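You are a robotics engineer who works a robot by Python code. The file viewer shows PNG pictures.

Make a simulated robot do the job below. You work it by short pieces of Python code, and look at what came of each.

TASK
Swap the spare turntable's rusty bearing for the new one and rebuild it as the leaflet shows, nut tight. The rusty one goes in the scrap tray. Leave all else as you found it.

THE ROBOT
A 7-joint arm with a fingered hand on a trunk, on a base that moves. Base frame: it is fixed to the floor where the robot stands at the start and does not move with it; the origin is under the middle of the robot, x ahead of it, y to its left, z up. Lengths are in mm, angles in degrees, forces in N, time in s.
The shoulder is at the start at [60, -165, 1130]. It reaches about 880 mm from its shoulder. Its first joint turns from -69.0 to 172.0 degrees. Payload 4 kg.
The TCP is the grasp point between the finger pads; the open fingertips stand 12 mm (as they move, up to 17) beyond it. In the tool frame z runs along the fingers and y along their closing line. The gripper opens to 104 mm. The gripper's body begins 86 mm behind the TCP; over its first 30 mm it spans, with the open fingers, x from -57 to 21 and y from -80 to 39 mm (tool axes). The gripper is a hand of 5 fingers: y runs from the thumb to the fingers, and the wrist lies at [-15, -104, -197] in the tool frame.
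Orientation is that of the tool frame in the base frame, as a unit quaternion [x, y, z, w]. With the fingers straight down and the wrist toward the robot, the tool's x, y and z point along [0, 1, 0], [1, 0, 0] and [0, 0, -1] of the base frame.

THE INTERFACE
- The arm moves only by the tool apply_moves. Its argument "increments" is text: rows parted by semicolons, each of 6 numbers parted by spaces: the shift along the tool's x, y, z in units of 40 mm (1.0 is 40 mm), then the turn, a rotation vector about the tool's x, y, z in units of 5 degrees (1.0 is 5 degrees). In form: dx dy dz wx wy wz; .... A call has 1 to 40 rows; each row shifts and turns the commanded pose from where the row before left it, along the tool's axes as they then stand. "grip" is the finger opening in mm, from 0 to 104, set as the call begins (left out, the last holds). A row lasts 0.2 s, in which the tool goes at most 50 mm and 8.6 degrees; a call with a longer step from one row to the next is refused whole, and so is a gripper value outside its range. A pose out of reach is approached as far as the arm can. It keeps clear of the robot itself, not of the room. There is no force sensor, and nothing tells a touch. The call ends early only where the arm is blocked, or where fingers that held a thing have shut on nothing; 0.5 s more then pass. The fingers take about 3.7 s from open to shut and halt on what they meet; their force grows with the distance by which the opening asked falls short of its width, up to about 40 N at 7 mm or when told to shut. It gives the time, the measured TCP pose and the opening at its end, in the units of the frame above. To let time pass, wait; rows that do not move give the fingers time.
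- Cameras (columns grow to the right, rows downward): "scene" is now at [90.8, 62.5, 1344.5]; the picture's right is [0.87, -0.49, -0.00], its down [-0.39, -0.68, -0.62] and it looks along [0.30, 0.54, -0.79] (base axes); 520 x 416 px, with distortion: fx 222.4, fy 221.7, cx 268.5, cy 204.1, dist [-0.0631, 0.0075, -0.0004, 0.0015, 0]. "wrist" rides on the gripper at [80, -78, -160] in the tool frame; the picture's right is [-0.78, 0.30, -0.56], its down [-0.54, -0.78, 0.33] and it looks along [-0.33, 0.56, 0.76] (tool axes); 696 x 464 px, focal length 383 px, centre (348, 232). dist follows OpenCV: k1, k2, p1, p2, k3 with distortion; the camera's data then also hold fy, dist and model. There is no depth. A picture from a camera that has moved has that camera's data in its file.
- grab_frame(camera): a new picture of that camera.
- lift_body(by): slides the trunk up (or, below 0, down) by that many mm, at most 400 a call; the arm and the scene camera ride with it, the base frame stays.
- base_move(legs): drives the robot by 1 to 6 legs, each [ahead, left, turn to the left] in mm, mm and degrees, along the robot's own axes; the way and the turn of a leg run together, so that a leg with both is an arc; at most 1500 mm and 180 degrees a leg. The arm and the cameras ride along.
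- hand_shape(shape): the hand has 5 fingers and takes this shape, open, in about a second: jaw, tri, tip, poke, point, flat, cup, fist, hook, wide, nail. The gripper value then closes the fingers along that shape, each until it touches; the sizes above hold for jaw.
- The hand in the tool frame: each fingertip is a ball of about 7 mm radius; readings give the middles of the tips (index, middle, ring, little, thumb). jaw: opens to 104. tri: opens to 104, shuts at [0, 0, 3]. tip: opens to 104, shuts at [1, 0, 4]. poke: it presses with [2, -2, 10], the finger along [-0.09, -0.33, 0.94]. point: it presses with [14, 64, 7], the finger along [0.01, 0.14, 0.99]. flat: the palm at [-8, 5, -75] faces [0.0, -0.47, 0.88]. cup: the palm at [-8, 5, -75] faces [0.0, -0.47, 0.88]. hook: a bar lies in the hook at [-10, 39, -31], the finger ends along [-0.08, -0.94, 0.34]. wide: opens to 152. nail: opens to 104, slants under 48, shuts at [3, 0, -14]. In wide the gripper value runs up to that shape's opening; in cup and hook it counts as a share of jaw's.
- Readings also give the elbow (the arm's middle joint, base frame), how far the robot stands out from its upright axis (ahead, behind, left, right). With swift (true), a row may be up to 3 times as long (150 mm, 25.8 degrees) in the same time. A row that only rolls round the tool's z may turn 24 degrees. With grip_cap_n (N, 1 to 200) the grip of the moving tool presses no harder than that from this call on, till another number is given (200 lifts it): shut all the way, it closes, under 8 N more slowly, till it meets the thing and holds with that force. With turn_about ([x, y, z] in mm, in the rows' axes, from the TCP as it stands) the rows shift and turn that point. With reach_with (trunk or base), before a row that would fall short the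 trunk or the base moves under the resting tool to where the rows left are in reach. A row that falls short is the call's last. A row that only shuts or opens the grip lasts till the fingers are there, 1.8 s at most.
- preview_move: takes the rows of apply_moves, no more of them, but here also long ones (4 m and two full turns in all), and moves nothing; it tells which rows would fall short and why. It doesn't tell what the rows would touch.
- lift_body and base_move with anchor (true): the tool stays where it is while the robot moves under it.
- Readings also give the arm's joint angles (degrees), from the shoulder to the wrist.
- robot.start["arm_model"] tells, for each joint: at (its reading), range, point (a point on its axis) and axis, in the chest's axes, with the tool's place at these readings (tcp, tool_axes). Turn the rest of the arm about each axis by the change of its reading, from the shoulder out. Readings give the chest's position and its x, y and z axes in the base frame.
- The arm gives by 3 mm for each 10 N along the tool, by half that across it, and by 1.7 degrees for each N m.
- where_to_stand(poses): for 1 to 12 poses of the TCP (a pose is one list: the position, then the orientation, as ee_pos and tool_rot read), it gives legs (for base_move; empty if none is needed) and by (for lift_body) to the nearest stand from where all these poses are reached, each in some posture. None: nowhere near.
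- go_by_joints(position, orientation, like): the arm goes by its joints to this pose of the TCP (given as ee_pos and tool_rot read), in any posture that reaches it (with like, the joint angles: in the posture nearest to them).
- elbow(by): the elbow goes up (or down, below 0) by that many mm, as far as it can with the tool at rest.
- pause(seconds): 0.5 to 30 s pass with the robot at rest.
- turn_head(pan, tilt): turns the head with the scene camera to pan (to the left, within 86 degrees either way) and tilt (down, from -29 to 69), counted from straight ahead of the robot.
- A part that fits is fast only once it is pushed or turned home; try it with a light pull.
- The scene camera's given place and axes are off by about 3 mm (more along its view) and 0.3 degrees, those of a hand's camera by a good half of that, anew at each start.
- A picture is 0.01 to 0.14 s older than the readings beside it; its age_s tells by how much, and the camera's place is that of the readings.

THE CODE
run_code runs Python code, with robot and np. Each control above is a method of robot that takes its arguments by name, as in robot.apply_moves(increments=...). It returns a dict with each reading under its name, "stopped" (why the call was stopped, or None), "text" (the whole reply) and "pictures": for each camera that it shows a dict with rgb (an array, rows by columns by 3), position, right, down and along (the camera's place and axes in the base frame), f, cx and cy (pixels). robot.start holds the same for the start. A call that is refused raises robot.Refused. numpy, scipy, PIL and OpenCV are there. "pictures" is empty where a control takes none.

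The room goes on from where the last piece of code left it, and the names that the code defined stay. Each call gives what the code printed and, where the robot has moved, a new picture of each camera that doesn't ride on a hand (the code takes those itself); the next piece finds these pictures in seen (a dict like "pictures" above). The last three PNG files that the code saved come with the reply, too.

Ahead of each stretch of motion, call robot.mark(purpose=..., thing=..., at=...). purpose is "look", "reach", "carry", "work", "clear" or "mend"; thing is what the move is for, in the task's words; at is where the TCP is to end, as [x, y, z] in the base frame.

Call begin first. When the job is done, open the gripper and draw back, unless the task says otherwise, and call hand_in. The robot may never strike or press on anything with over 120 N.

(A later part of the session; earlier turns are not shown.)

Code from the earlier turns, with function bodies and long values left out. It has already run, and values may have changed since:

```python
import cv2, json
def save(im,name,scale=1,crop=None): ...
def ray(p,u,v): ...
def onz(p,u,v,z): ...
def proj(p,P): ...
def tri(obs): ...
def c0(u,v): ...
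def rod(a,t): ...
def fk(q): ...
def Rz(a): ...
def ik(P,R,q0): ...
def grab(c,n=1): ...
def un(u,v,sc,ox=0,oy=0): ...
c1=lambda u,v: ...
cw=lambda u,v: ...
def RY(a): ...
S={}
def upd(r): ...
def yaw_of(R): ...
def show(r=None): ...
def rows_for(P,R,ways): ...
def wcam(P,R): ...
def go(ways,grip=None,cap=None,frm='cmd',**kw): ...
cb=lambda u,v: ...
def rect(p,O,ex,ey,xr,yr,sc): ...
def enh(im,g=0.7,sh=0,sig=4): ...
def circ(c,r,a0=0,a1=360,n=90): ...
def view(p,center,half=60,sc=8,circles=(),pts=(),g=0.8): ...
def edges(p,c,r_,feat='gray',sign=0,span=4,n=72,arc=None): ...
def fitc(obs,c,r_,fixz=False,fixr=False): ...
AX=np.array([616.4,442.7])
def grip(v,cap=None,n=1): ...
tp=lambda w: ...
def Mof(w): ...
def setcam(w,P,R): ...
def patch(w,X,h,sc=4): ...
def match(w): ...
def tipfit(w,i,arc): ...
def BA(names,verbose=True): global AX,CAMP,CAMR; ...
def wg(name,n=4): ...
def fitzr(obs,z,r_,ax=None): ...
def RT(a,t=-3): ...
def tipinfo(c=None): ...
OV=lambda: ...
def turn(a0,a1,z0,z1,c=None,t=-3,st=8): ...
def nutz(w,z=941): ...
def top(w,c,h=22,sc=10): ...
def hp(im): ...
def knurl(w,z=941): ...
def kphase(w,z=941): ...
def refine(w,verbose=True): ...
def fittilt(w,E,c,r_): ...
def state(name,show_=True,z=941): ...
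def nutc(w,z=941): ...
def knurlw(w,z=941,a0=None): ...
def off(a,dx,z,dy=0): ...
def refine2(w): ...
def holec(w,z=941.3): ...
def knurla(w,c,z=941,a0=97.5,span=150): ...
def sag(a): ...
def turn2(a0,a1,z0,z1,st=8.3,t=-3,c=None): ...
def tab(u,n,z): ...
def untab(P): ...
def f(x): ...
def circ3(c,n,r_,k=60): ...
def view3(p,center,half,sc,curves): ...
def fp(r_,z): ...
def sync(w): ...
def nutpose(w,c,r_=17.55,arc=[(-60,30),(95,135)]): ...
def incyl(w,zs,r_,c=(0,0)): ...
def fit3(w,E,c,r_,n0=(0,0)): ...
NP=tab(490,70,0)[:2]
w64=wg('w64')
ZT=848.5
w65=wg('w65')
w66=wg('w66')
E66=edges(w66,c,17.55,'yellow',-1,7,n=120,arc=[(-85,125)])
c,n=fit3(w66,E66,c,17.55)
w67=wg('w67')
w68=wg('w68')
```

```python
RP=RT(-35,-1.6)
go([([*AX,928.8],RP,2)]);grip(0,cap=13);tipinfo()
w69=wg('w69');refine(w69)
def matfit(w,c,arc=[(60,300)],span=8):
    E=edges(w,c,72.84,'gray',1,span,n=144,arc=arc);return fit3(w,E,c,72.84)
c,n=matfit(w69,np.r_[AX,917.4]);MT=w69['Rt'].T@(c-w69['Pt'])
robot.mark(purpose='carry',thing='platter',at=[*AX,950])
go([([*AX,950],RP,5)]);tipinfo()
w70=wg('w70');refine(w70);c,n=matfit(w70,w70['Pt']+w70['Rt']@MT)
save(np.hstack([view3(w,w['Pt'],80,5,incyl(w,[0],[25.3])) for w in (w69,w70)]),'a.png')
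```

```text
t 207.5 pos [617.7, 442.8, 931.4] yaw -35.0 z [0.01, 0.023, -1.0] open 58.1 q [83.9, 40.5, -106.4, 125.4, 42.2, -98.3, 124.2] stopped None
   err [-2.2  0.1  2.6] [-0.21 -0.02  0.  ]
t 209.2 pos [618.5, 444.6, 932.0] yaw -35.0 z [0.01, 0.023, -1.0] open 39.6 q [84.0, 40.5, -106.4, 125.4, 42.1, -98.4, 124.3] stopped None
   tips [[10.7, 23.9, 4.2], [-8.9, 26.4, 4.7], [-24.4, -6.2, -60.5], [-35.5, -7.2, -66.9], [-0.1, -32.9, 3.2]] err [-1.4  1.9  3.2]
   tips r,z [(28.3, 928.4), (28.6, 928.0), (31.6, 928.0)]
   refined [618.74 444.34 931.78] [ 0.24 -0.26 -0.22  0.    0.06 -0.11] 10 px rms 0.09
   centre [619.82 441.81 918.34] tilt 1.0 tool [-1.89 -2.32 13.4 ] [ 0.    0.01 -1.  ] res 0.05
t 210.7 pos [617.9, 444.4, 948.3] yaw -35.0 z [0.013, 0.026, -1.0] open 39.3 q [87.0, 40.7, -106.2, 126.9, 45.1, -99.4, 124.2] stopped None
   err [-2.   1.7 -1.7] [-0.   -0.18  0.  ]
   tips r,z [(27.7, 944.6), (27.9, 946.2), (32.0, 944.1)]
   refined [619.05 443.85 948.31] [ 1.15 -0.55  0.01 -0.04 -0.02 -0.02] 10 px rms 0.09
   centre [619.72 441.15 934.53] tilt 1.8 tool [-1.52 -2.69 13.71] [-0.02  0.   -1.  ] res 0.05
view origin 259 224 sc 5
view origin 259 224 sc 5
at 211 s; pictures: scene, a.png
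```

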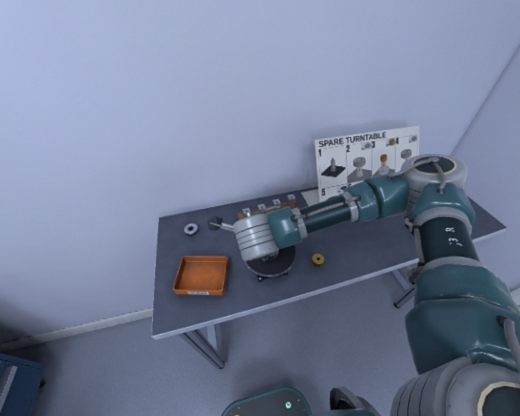

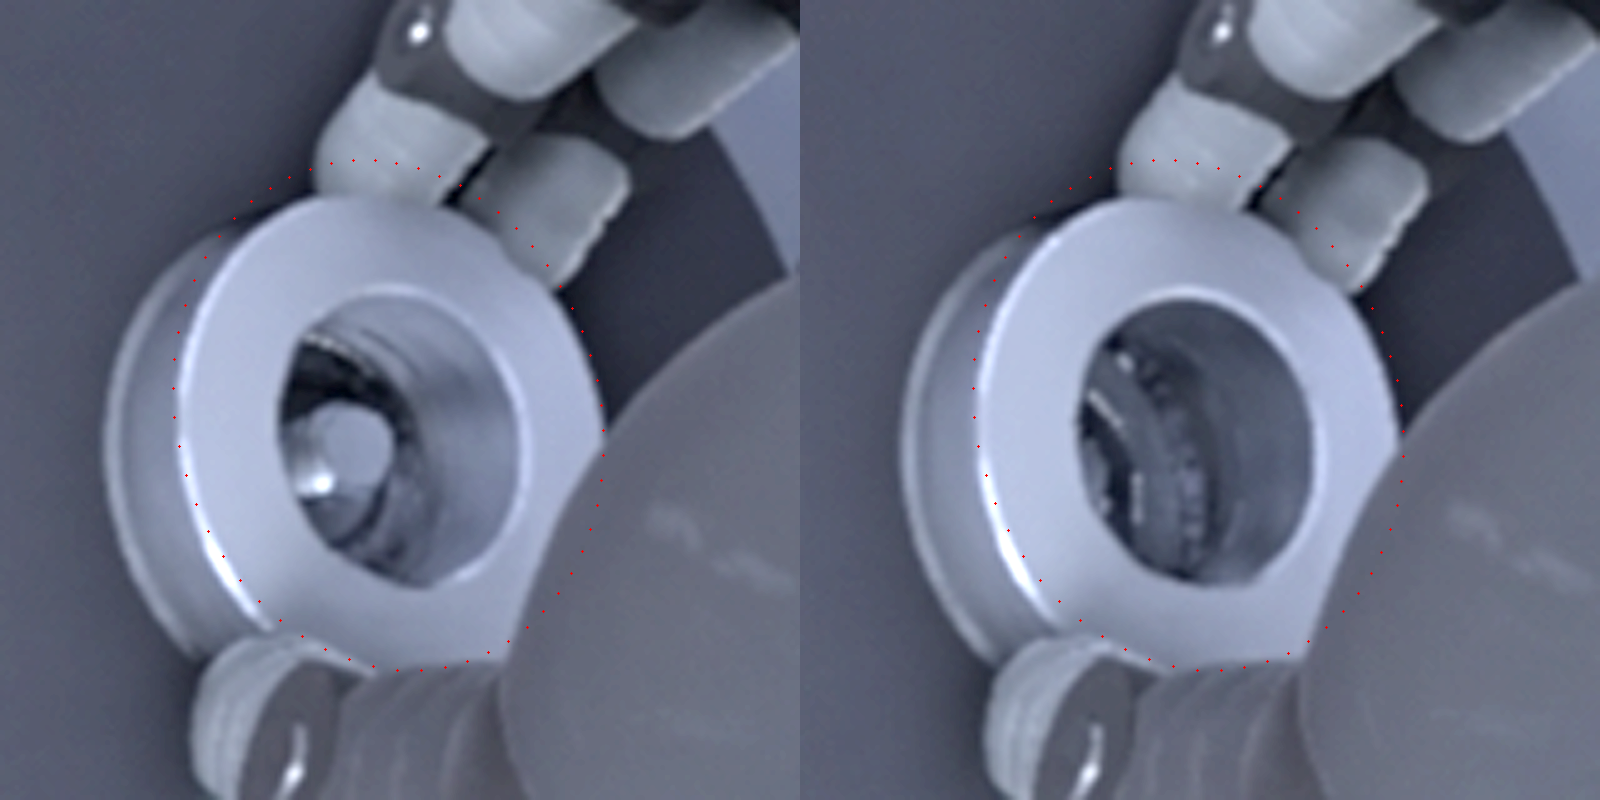

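```python
robot.mark(purpose='carry',thing='platter',at=[*AX,978])
go([([AX[0]+.3,AX[1]+1,978],RP,6)]);tipinfo()
w71=wg('w71');refine(w71);c,n=matfit(w71,w71['Pt']+w71['Rt']@MT)
save(np.hstack([view3(w,w['Pt'],80,5,incyl(w,[0],[25.3])) for w in (w70,w71)]),'a.png')
```

```text
t 212.1 pos [620.3, 445.7, 977.0] yaw -35.0 z [0.013, 0.026, -1.0] open 39.6 q [89.6, 41.6, -103.2, 128.3, 48.9, -101.4, 122.4] stopped None
   err [ 0.1  2.  -1. ] [-0.   -0.18  0.  ]
   tips r,z [(29.0, 973.3), (29.7, 974.2), (29.8, 972.8)]
   refined [620.05 444.61 977.47] [-0.25 -1.09  0.47 -0.    0.02 -0.05] 9 px rms 0.09
   centre [620.18 441.02 966.96] tilt 0.2 tool [-1.35 -3.62 10.41] [-0.01  0.03 -1.  ] res 0.10
view origin 259 224 sc 5
view origin 259 224 sc 5
at 212 s; pictures: scene, a.png
```

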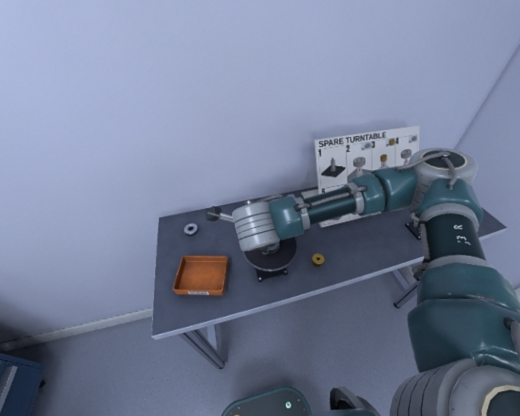

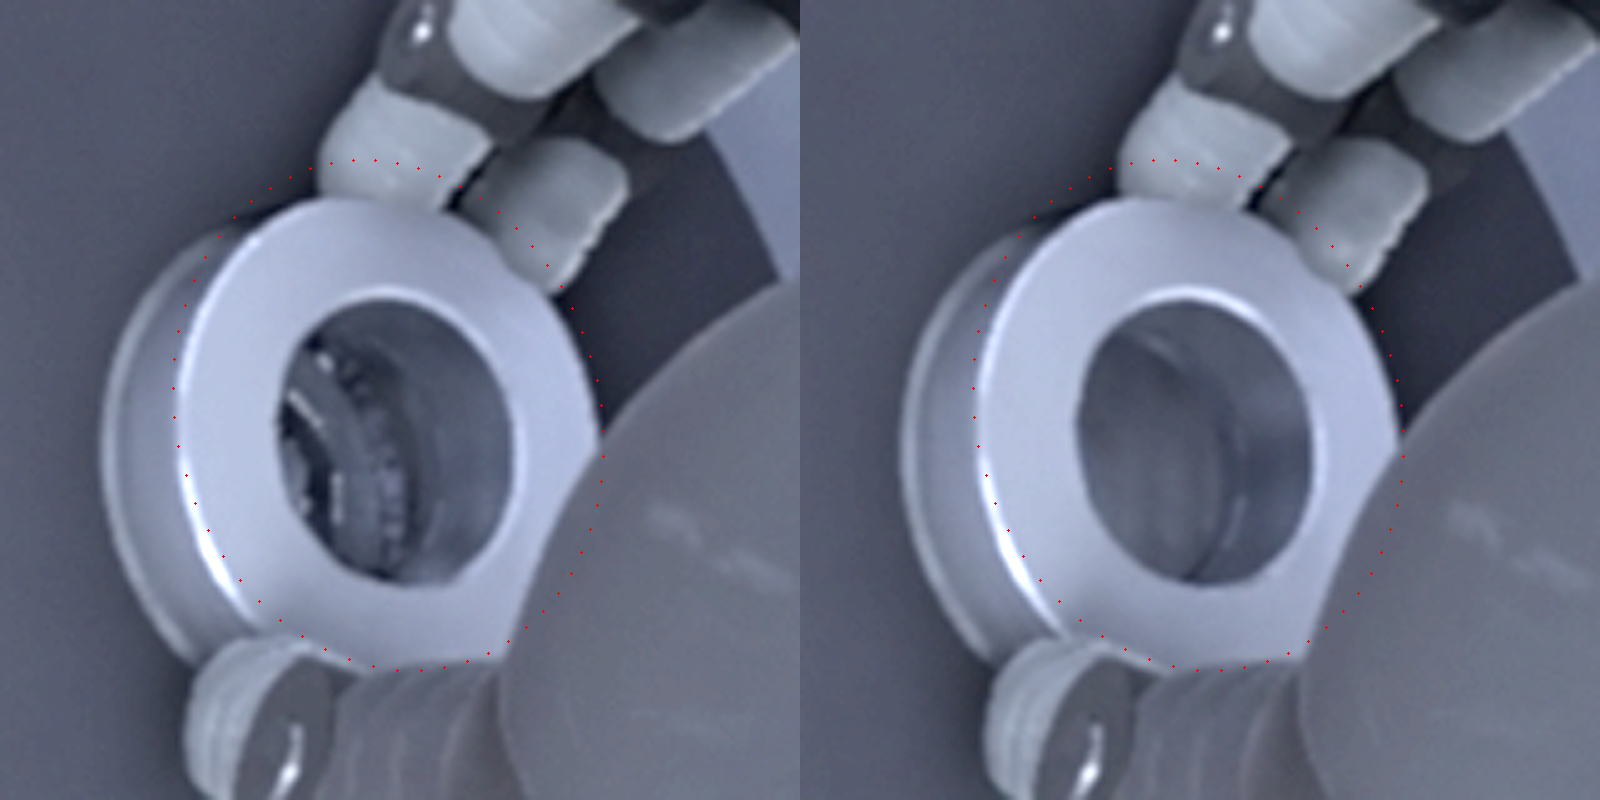

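```python
PP=tab(640,95,0)[:2]
robot.mark(purpose='carry',thing='platter',at=[*PP,912])
go([([AX[0]+.3,AX[1]+1,1012],RP,7),([*(AX*.95+PP*.05),1014],RP,8),([*(AX*.1+PP*.9),1000],RP,20),([*PP,975],RP,14),([*PP,932],RP,11)])
w72=wg('w72');refine(w72);p72=grab('scene',6)
save(np.hstack([view3(w,w['Pt'],80,5,incyl(w,[0],[25.3])) for w in (w71,w72)]),'a.png')
save(enh(p72['rgb']),'b.png',8,(235,195,420,300));save(enh(w72['rgb']),'c.png',2)
```

```text
t 218.1 pos [902.3, 515.6, 932.7] yaw -35.0 z [0.013, 0.026, -1.0] open 39.4 q [82.3, 87.1, -103.6, 118.8, 37.7, -62.8, 85.3] stopped None
   err [-0.8  0.8  0.7] [-0.   -0.18  0.  ]
view origin 259 224 sc 5
view origin 259 224 sc 5
at 218 s; pictures: scene, a.png, b.png, c.png
```

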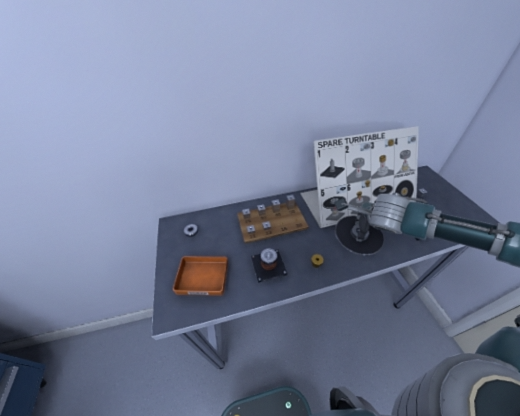

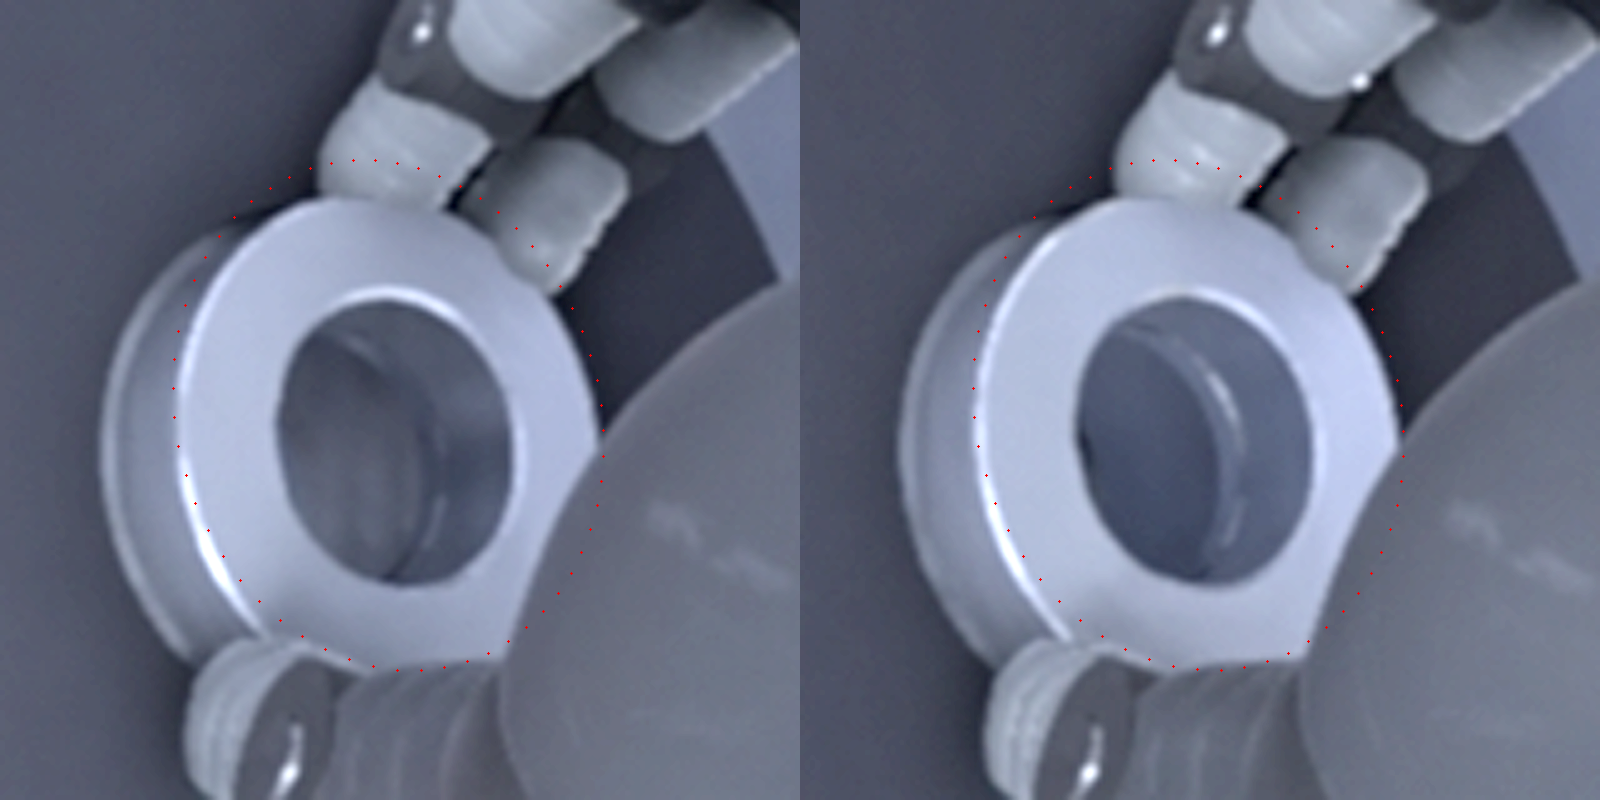

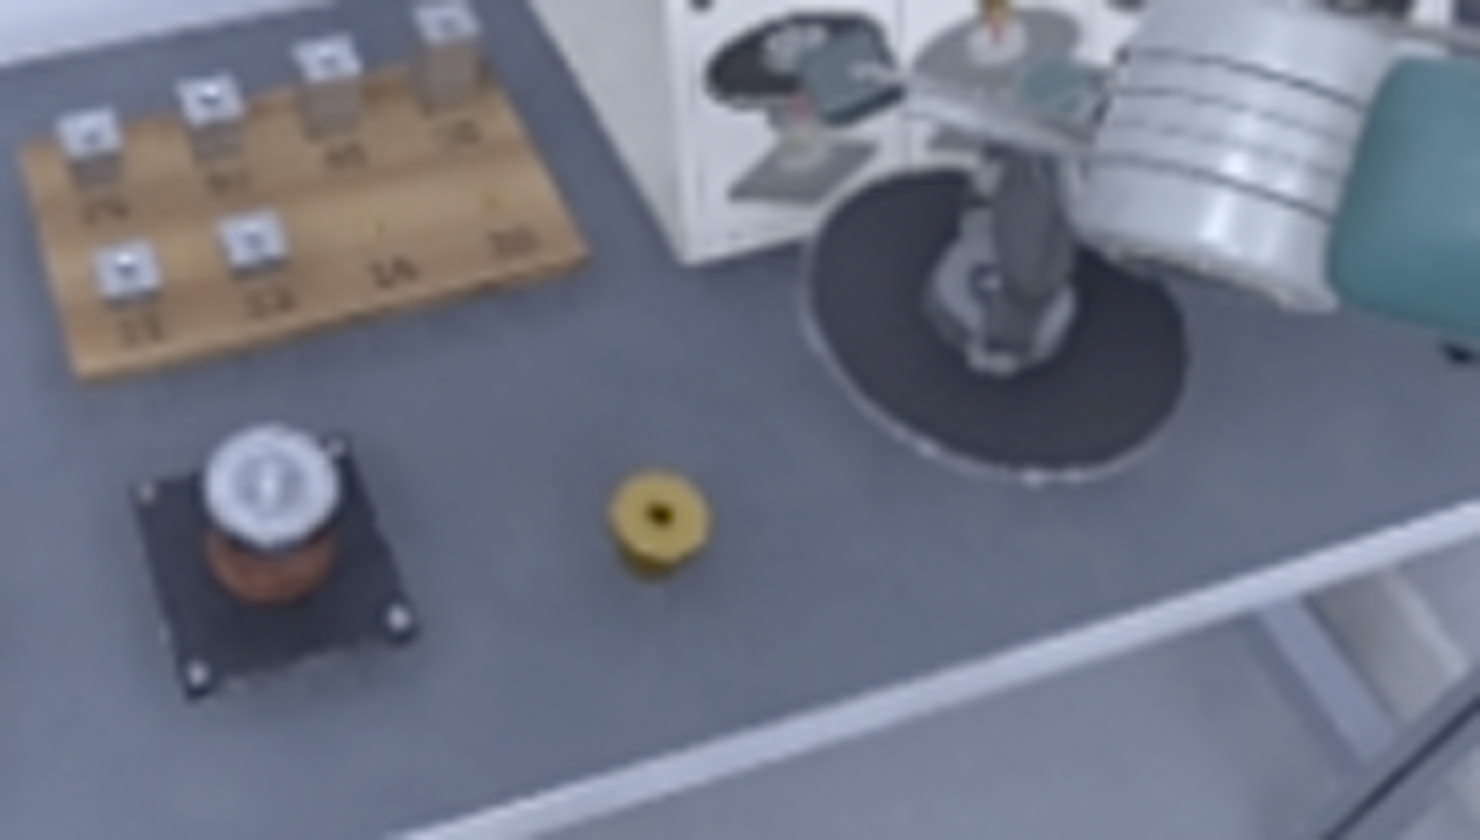

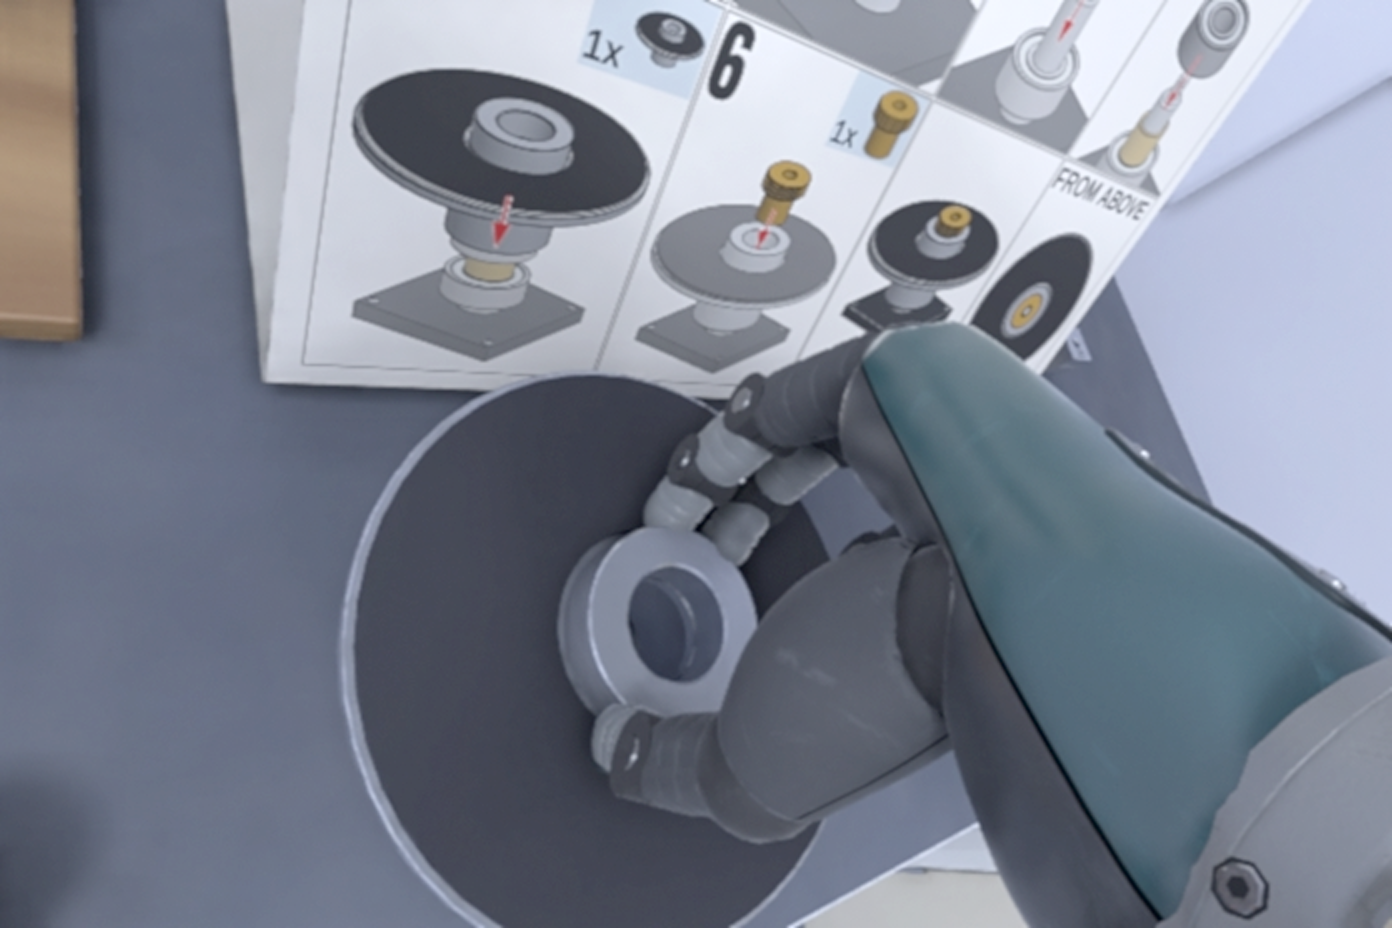

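```python
robot.mark(purpose='carry',thing='platter',at=[*PP,912])
go([([*PP,920],RP,6),([*PP,912],RP,2)])
w73=wg('w73');refine(w73)
save(np.hstack([view3(w,w['Pt'],80,5,incyl(w,[0],[25.3])) for w in (w72,w73)]),'a.png')
for w in (w72,w73): matfit(w,w['Pt']+w['Rt']@MT,arc=[(100,300)])
```

```text
t 219.5 pos [901.7, 514.4, 911.0] yaw -35.1 z [0.013, 0.026, -1.0] open 39.4 q [79.8, 85.8, -104.8, 117.4, 34.7, -60.8, 88.3] stopped None
   err [-1.4 -0.4 -1. ] [-0.   -0.18 -0.11]
view origin 259 224 sc 5
view origin 259 224 sc 5
   centre [902.97 513.09 918.85] tilt 2.1 tool [-1.46 -2.52 13.79] [-0.01 -0.01 -1.  ] res 0.04
   centre [902.33 511.85 897.14] tilt 2.1 tool [-1.45 -2.57 13.8 ] [-0.02 -0.   -1.  ] res 0.04
at 220 s; pictures: scene, a.png
```

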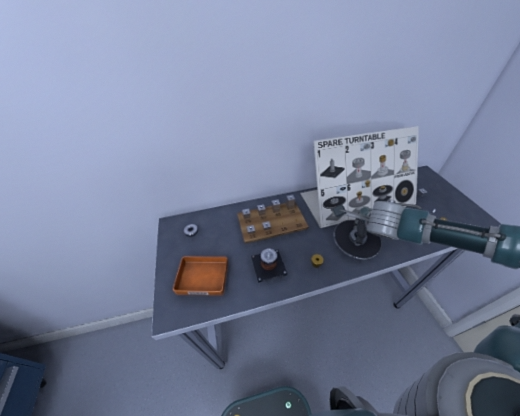

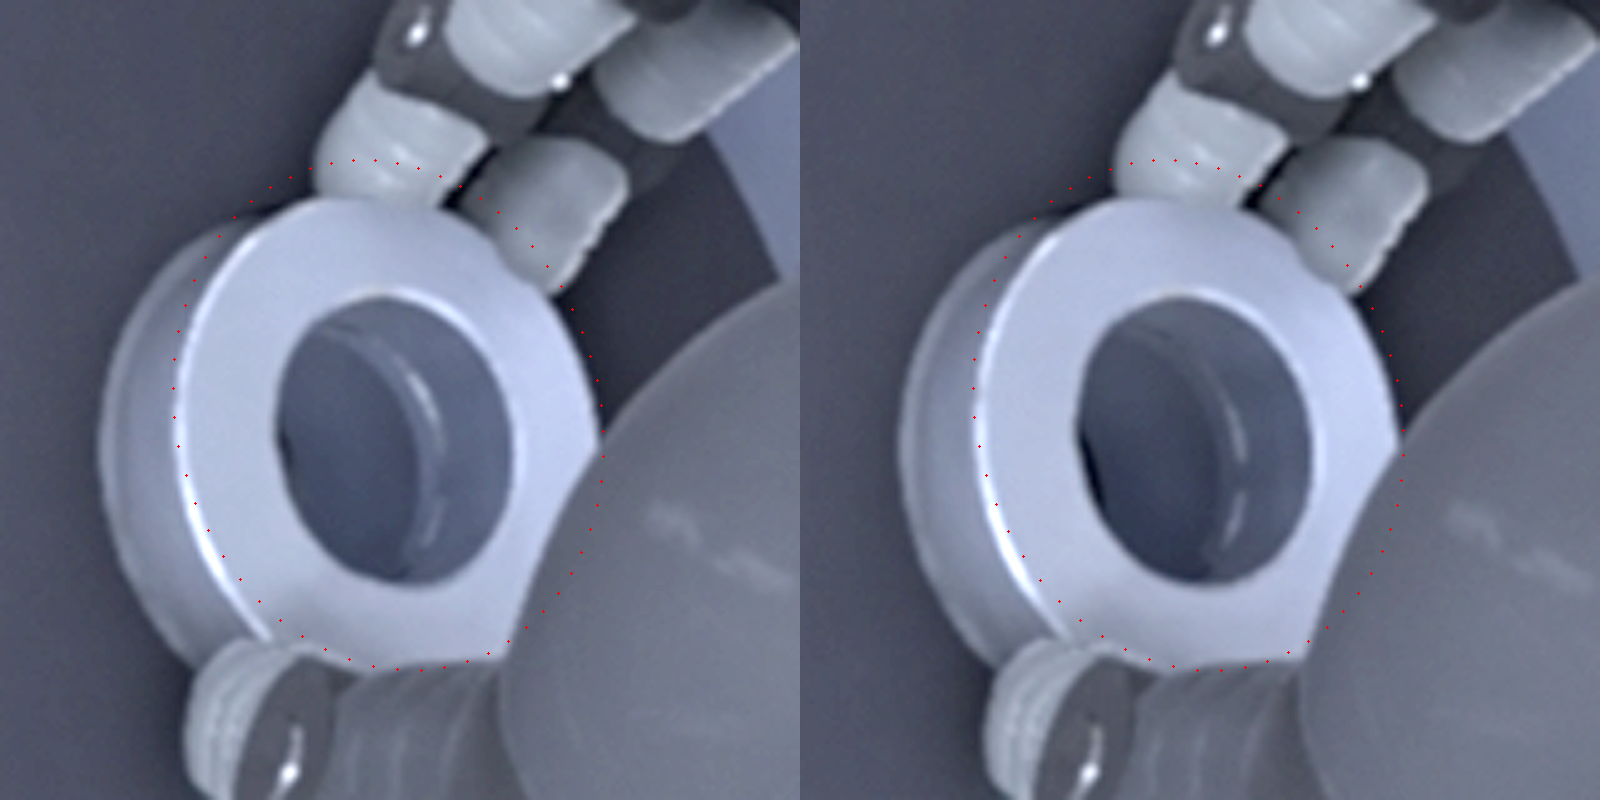

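```python
robot.mark(purpose='carry',thing='platter',at=[*PP,908])
go([([*PP,908],RP,1.4)])
w74=wg('w74');refine(w74);matfit(w74,w74['Pt']+w74['Rt']@MT,arc=[(100,300)])
save(np.hstack([view3(w,w['Pt'],80,5,incyl(w,[0],[25.3])) for w in (w73,w74)]),'a.png')
def bgshift(wa,wb,box):
    a,b=[w['rgb'][box[1]:box[3],box[0]:box[2]].astype(np.float32).mean(2) for w in (wa,wb)]
    M=np.eye(2,3,dtype=np.float32);cv2.findTransformECC(a,b,M,cv2.MOTION_TRANSLATION,(3,100,1e-6),None,5);return M[:,2]
X=np.array([809.5,592.5,850]);print(bgshift(w73,w74,(115,170,165,210)),proj(w74,X)-proj(w73,X),proj(w73,X+[0,0,1])-proj(w73,X))
```

```text
t 220.2 pos [901.6, 516.2, 911.6] yaw -35.0 z [0.011, 0.026, -1.0] open 39.3 q [79.7, 85.7, -104.8, 117.1, 34.8, -60.5, 88.2] stopped None
   err [-1.5  1.4  3.6] [ 0.02 -0.06  0.  ]
   centre [902.46 513.89 899.92] tilt 6.0 tool [-1.6  -2.2  11.62] [ 0.02 -0.07 -1.  ] res 0.13
view origin 259 224 sc 5
view origin 259 224 sc 5
[0.8  0.41] [[-0.16  3.22]] [[ 0.31 -0.81]]
at 220 s; pictures: scene, a.png
```

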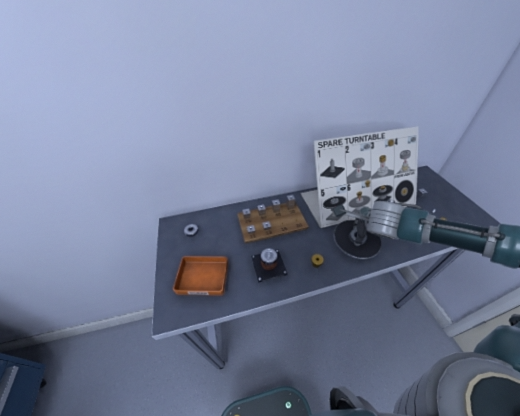

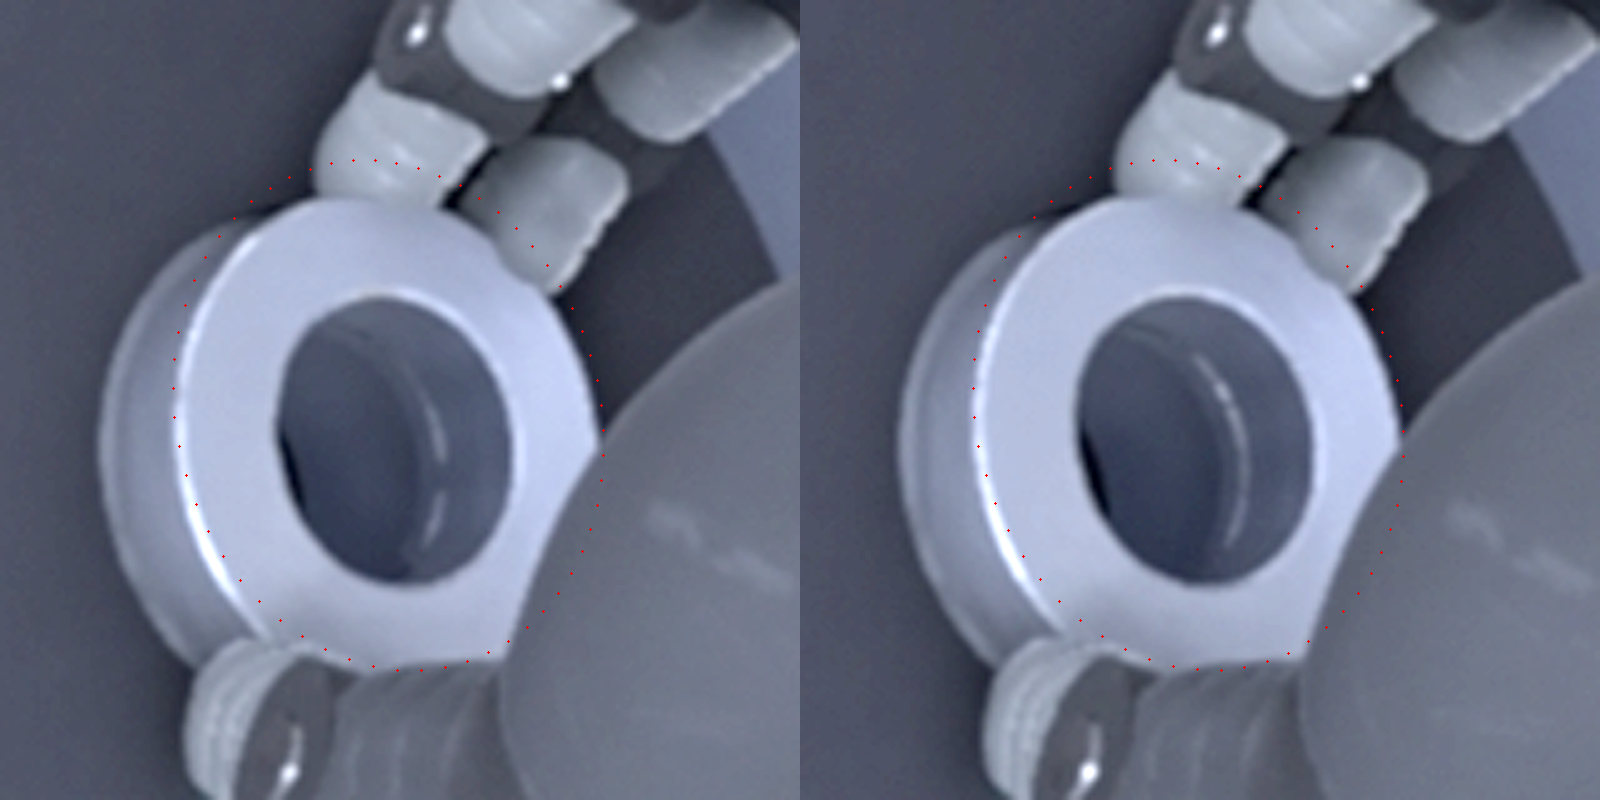

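```python
robot.mark(purpose='clear',thing='platter',at=[*PP,950])
go([([*PP,911],RP,0.5)],grip=60)
w75=wg('w75');refine(w75);PLAT,n=matfit(w75,w75['Pt']+w75['Rt']@MT,arc=[(100,300)],span=12)
if S['r']['opening']>54:
    robot.mark(purpose='reach',thing='upper bearing',at=[*AX,945])
    go([([*PP,950],RP,20),([*AX,952],RT(-45,-1),40)],grip=62)
    w76=wg('w76');refine(w76)
    save(view(w76,[*AX,900],65,8,[([*AX,910.5],23.5),([*AX,896.5],23.5),([*AX,880.5],23.5),([*AX,866.5],23.5)]),'a.png');save(enh(w76['rgb']),'b.png',2)
```

```text
t 222.7 pos [902.3, 514.1, 910.3] yaw -35.1 z [0.013, 0.026, -1.0] open 62.2 q [79.5, 85.8, -104.7, 117.5, 34.6, -60.8, 88.4] stopped None
   err [-0.8 -0.7 -0.7] [-0.   -0.18 -0.11]
   centre [903.37 514.23 898.41] tilt 5.1 tool [-0.92  0.15 11.9 ] [ 0.03 -0.05 -1.  ] res 0.12
t 225.9 pos [618.0, 443.9, 952.0] yaw -44.9 z [0.01, 0.016, -1.0] open 61.2 q [81.9, 38.5, -99.4, 123.8, 47.7, -107.2, 129.5] stopped None
   err [-1.9  1.2  0. ] [ 0.04 -0.1   0.13]
   refined [617.79 444.12 952.25] [-0.21  0.22  0.25 -0.    0.02  0.05] 12 px rms 0.09
view origin 230 259 sc 8
at 226 s; pictures: scene, a.png, b.png
```

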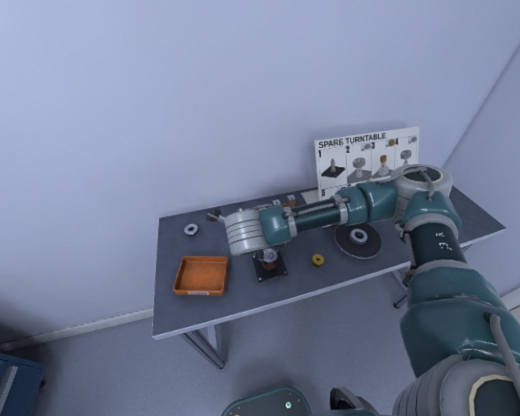

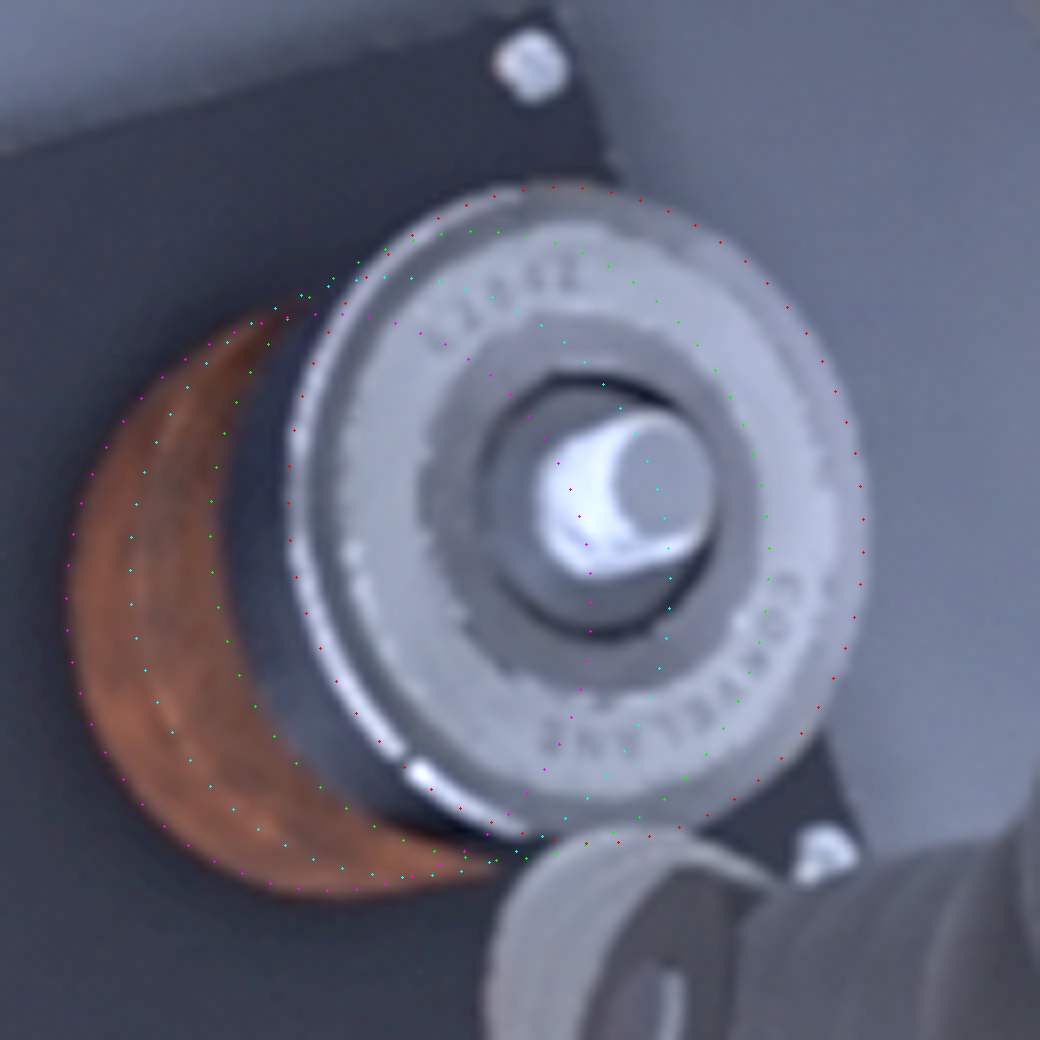

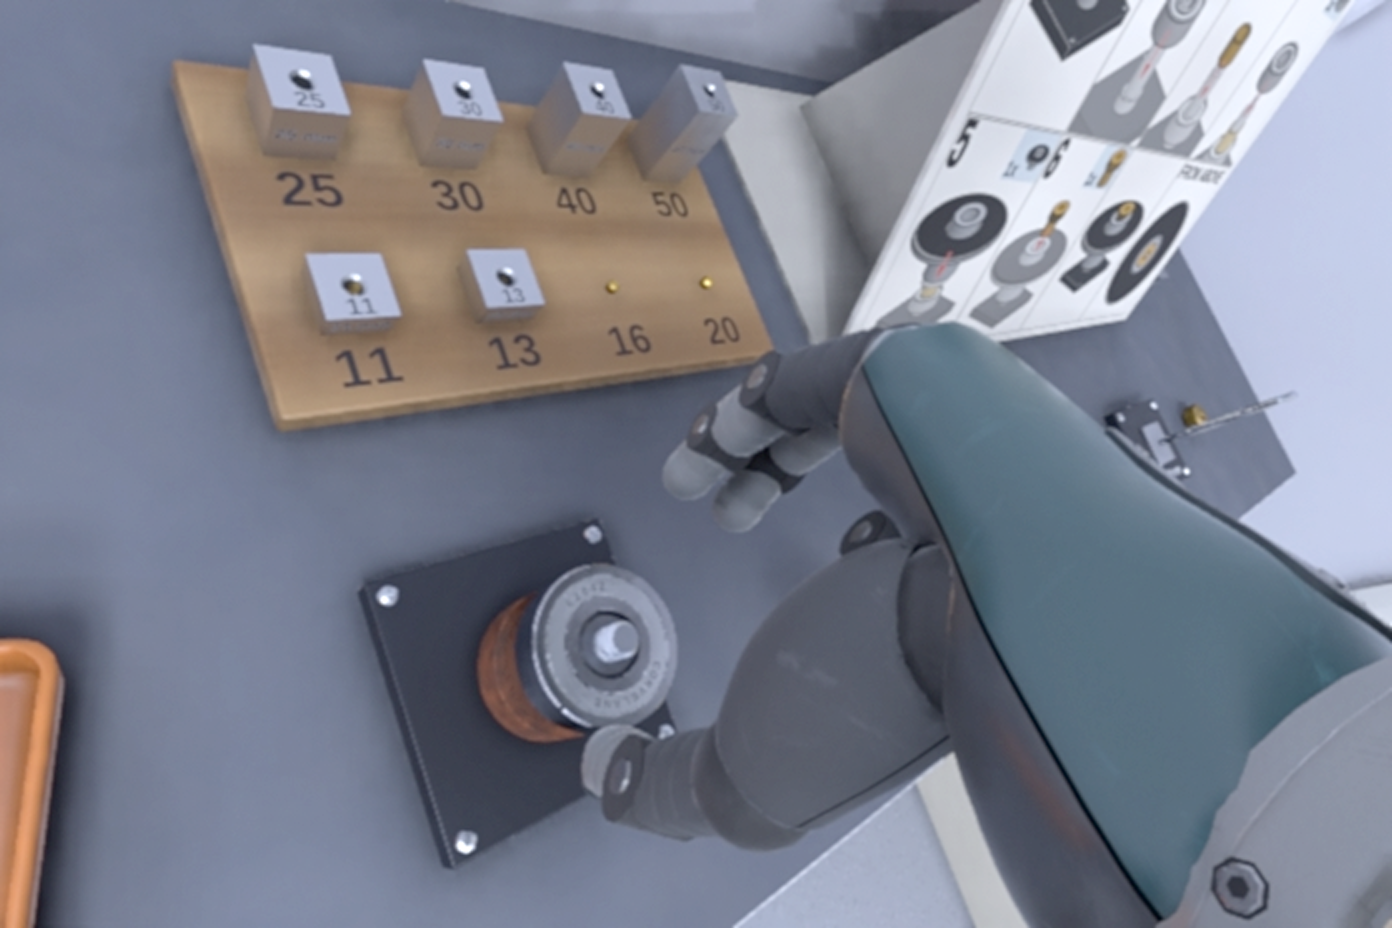

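```python
RB=RT(-45,-1);GC=np.array([-0.3,-1.5,0])
def at(xy,z,R=None,gc=None):
    R=RB if R is None else R;gc=GC if gc is None else np.array([gc[0],gc[1],0]);p=np.r_[xy[:2],z]-R@gc;p[2]=z;return p
sync(w76)
robot.mark(purpose='reach',thing='upper bearing',at=at(AX,908.3).tolist())
go([(at(AX,918),RB,17),(at(AX,908.3),RB,5)],grip=54)
w77=wg('w77');refine(w77)
def brg(w,c,span=5,arc=[(-60,125)],r_=23.2,fixz=True):
    E=edges(w,c,r_,'gray',-1,span,n=120,arc=arc);x=fitc([(w,E)],c,r_,fixz=fixz,fixr=True);print('   bearing',x,'tool',w['Rt'].T@(x[0][:3]-w['Pt']));return x[0][:3]
brg(w76,np.r_[AX,910.7]);brg(w77,np.r_[AX,910.7])
if abs(w77['Pt'][2]-908.3)<1.5:
    grip(0,cap=6);tipinfo()
    w78=wg('w78');refine(w78)
    robot.mark(purpose='carry',thing='upper bearing',at=at(AX,925).tolist())
    go([(at(AX,925),RB,4.5)])
    w79=wg('w79');refine(w79)
    save(np.hstack([view3(w,w['Pt'],70,6,incyl(w,[-2.4],[23.2],GC)) for w in (w78,w79)]),'a.png')
```

```text
t 227.9 pos [621.4, 443.2, 908.2] yaw -44.9 z [0.01, 0.016, -1.0] open 53.2 q [77.1, 38.4, -102.3, 121.6, 41.8, -104.2, 130.7] stopped None
   err [ 1.  -0.9 -0.1] [ 0.04 -0.1   0.13]
   refined [621.71 442.25 908.42] [ 0.31 -0.95  0.22 -0.01 -0.    0.03] 9 px rms 0.08
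   bearing (array([620.56, 442.89, 910.7 ,  23.2 ]), 0.16, 58) tool [-2.97 -0.45 41.55]
   bearing (array([619.91, 443.59, 910.7 ,  23.2 ]), 0.24, 43) tool [ 2.22  0.29 -2.28]
t 229.4 pos [621.3, 443.4, 908.2] yaw -44.9 z [0.01, 0.016, -1.0] open 40.7 q [77.1, 38.3, -102.3, 121.6, 41.9, -104.2, 130.7] stopped None
   tips [[8.8, 26.0, 4.9], [-8.7, 24.9, 4.4], [-24.8, -7.0, -60.6], [-36.0, -8.0, -65.7], [-0.4, -31.1, 2.2]] err [ 0.9 -0.7 -0.1]
   tips r,z [(28.5, 903.8), (28.0, 904.3), (29.8, 905.4)]
   refined [621.67 442.38 908.42] [ 0.37 -1.02  0.22 -0.03  0.    0.04] 9 px rms 0.08
t 230.6 pos [617.8, 443.1, 925.9] yaw -44.9 z [0.01, 0.016, -1.0] open 40.3 q [79.0, 38.2, -101.5, 122.4, 44.0, -105.2, 130.4] stopped None
   err [-2.6 -1.   0.9] [ 0.04 -0.1   0.13]
   refined [618.8  443.25 925.8 ] [ 1.    0.15 -0.1  -0.06  0.04  0.05] 12 px rms 0.10
view origin 269 234 sc 6
view origin 269 234 sc 6
at 231 s; pictures: scene, a.png
```

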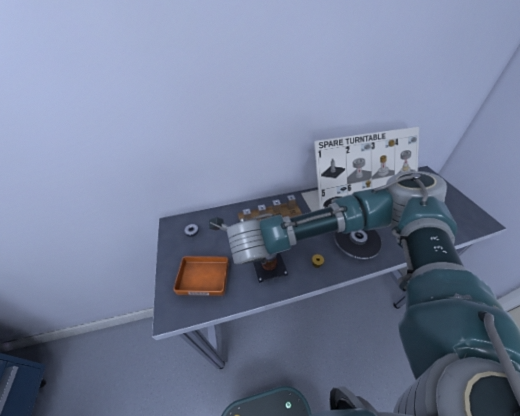

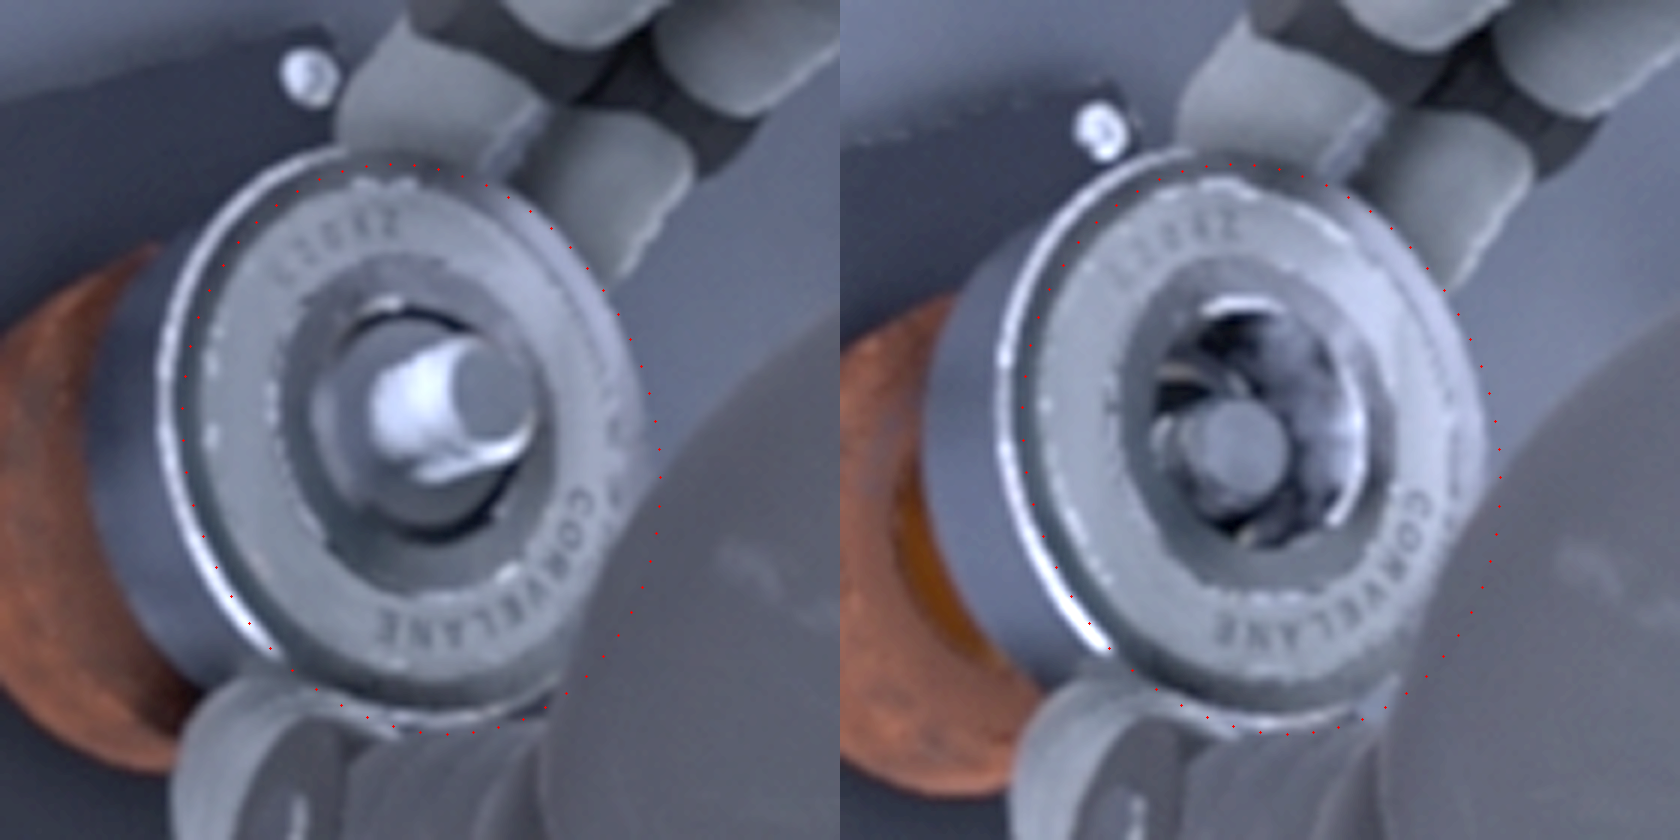

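```python
BP=tab(452,158,0)[:2]
robot.mark(purpose='carry',thing='upper bearing',at=at(BP,860).tolist())
go([(at(AX,945),RB,8),(at(BP*.8+AX*.2,940),RB,20),(at(BP,915),RB,17),(at(BP,868),RB,14),(at(BP,859.5),RB,2.9)])
w80=wg('w80');refine(w80)
save(np.hstack([view3(w,w['Pt'],70,6,incyl(w,[-2.4],[23.2],GC)) for w in (w79,w80)]),'a.png')
```

```text
t 234.4 pos [704.9, 522.1, 863.1] yaw -44.9 z [0.009, 0.016, -1.0] open 40.3 q [75.4, 50.0, -105.2, 110.3, 35.3, -85.4, 118.3] stopped None
   err [-0.6 -2.2  3.6] [0.07 0.01 0.13]
   refined [705.52 523.87 861.88] [ 0.62  1.77 -1.22 -0.04 -0.09  0.05] 7 px rms 0.06
view origin 269 234 sc 6
view origin 269 234 sc 6
at 234 s; pictures: scene, a.png
```

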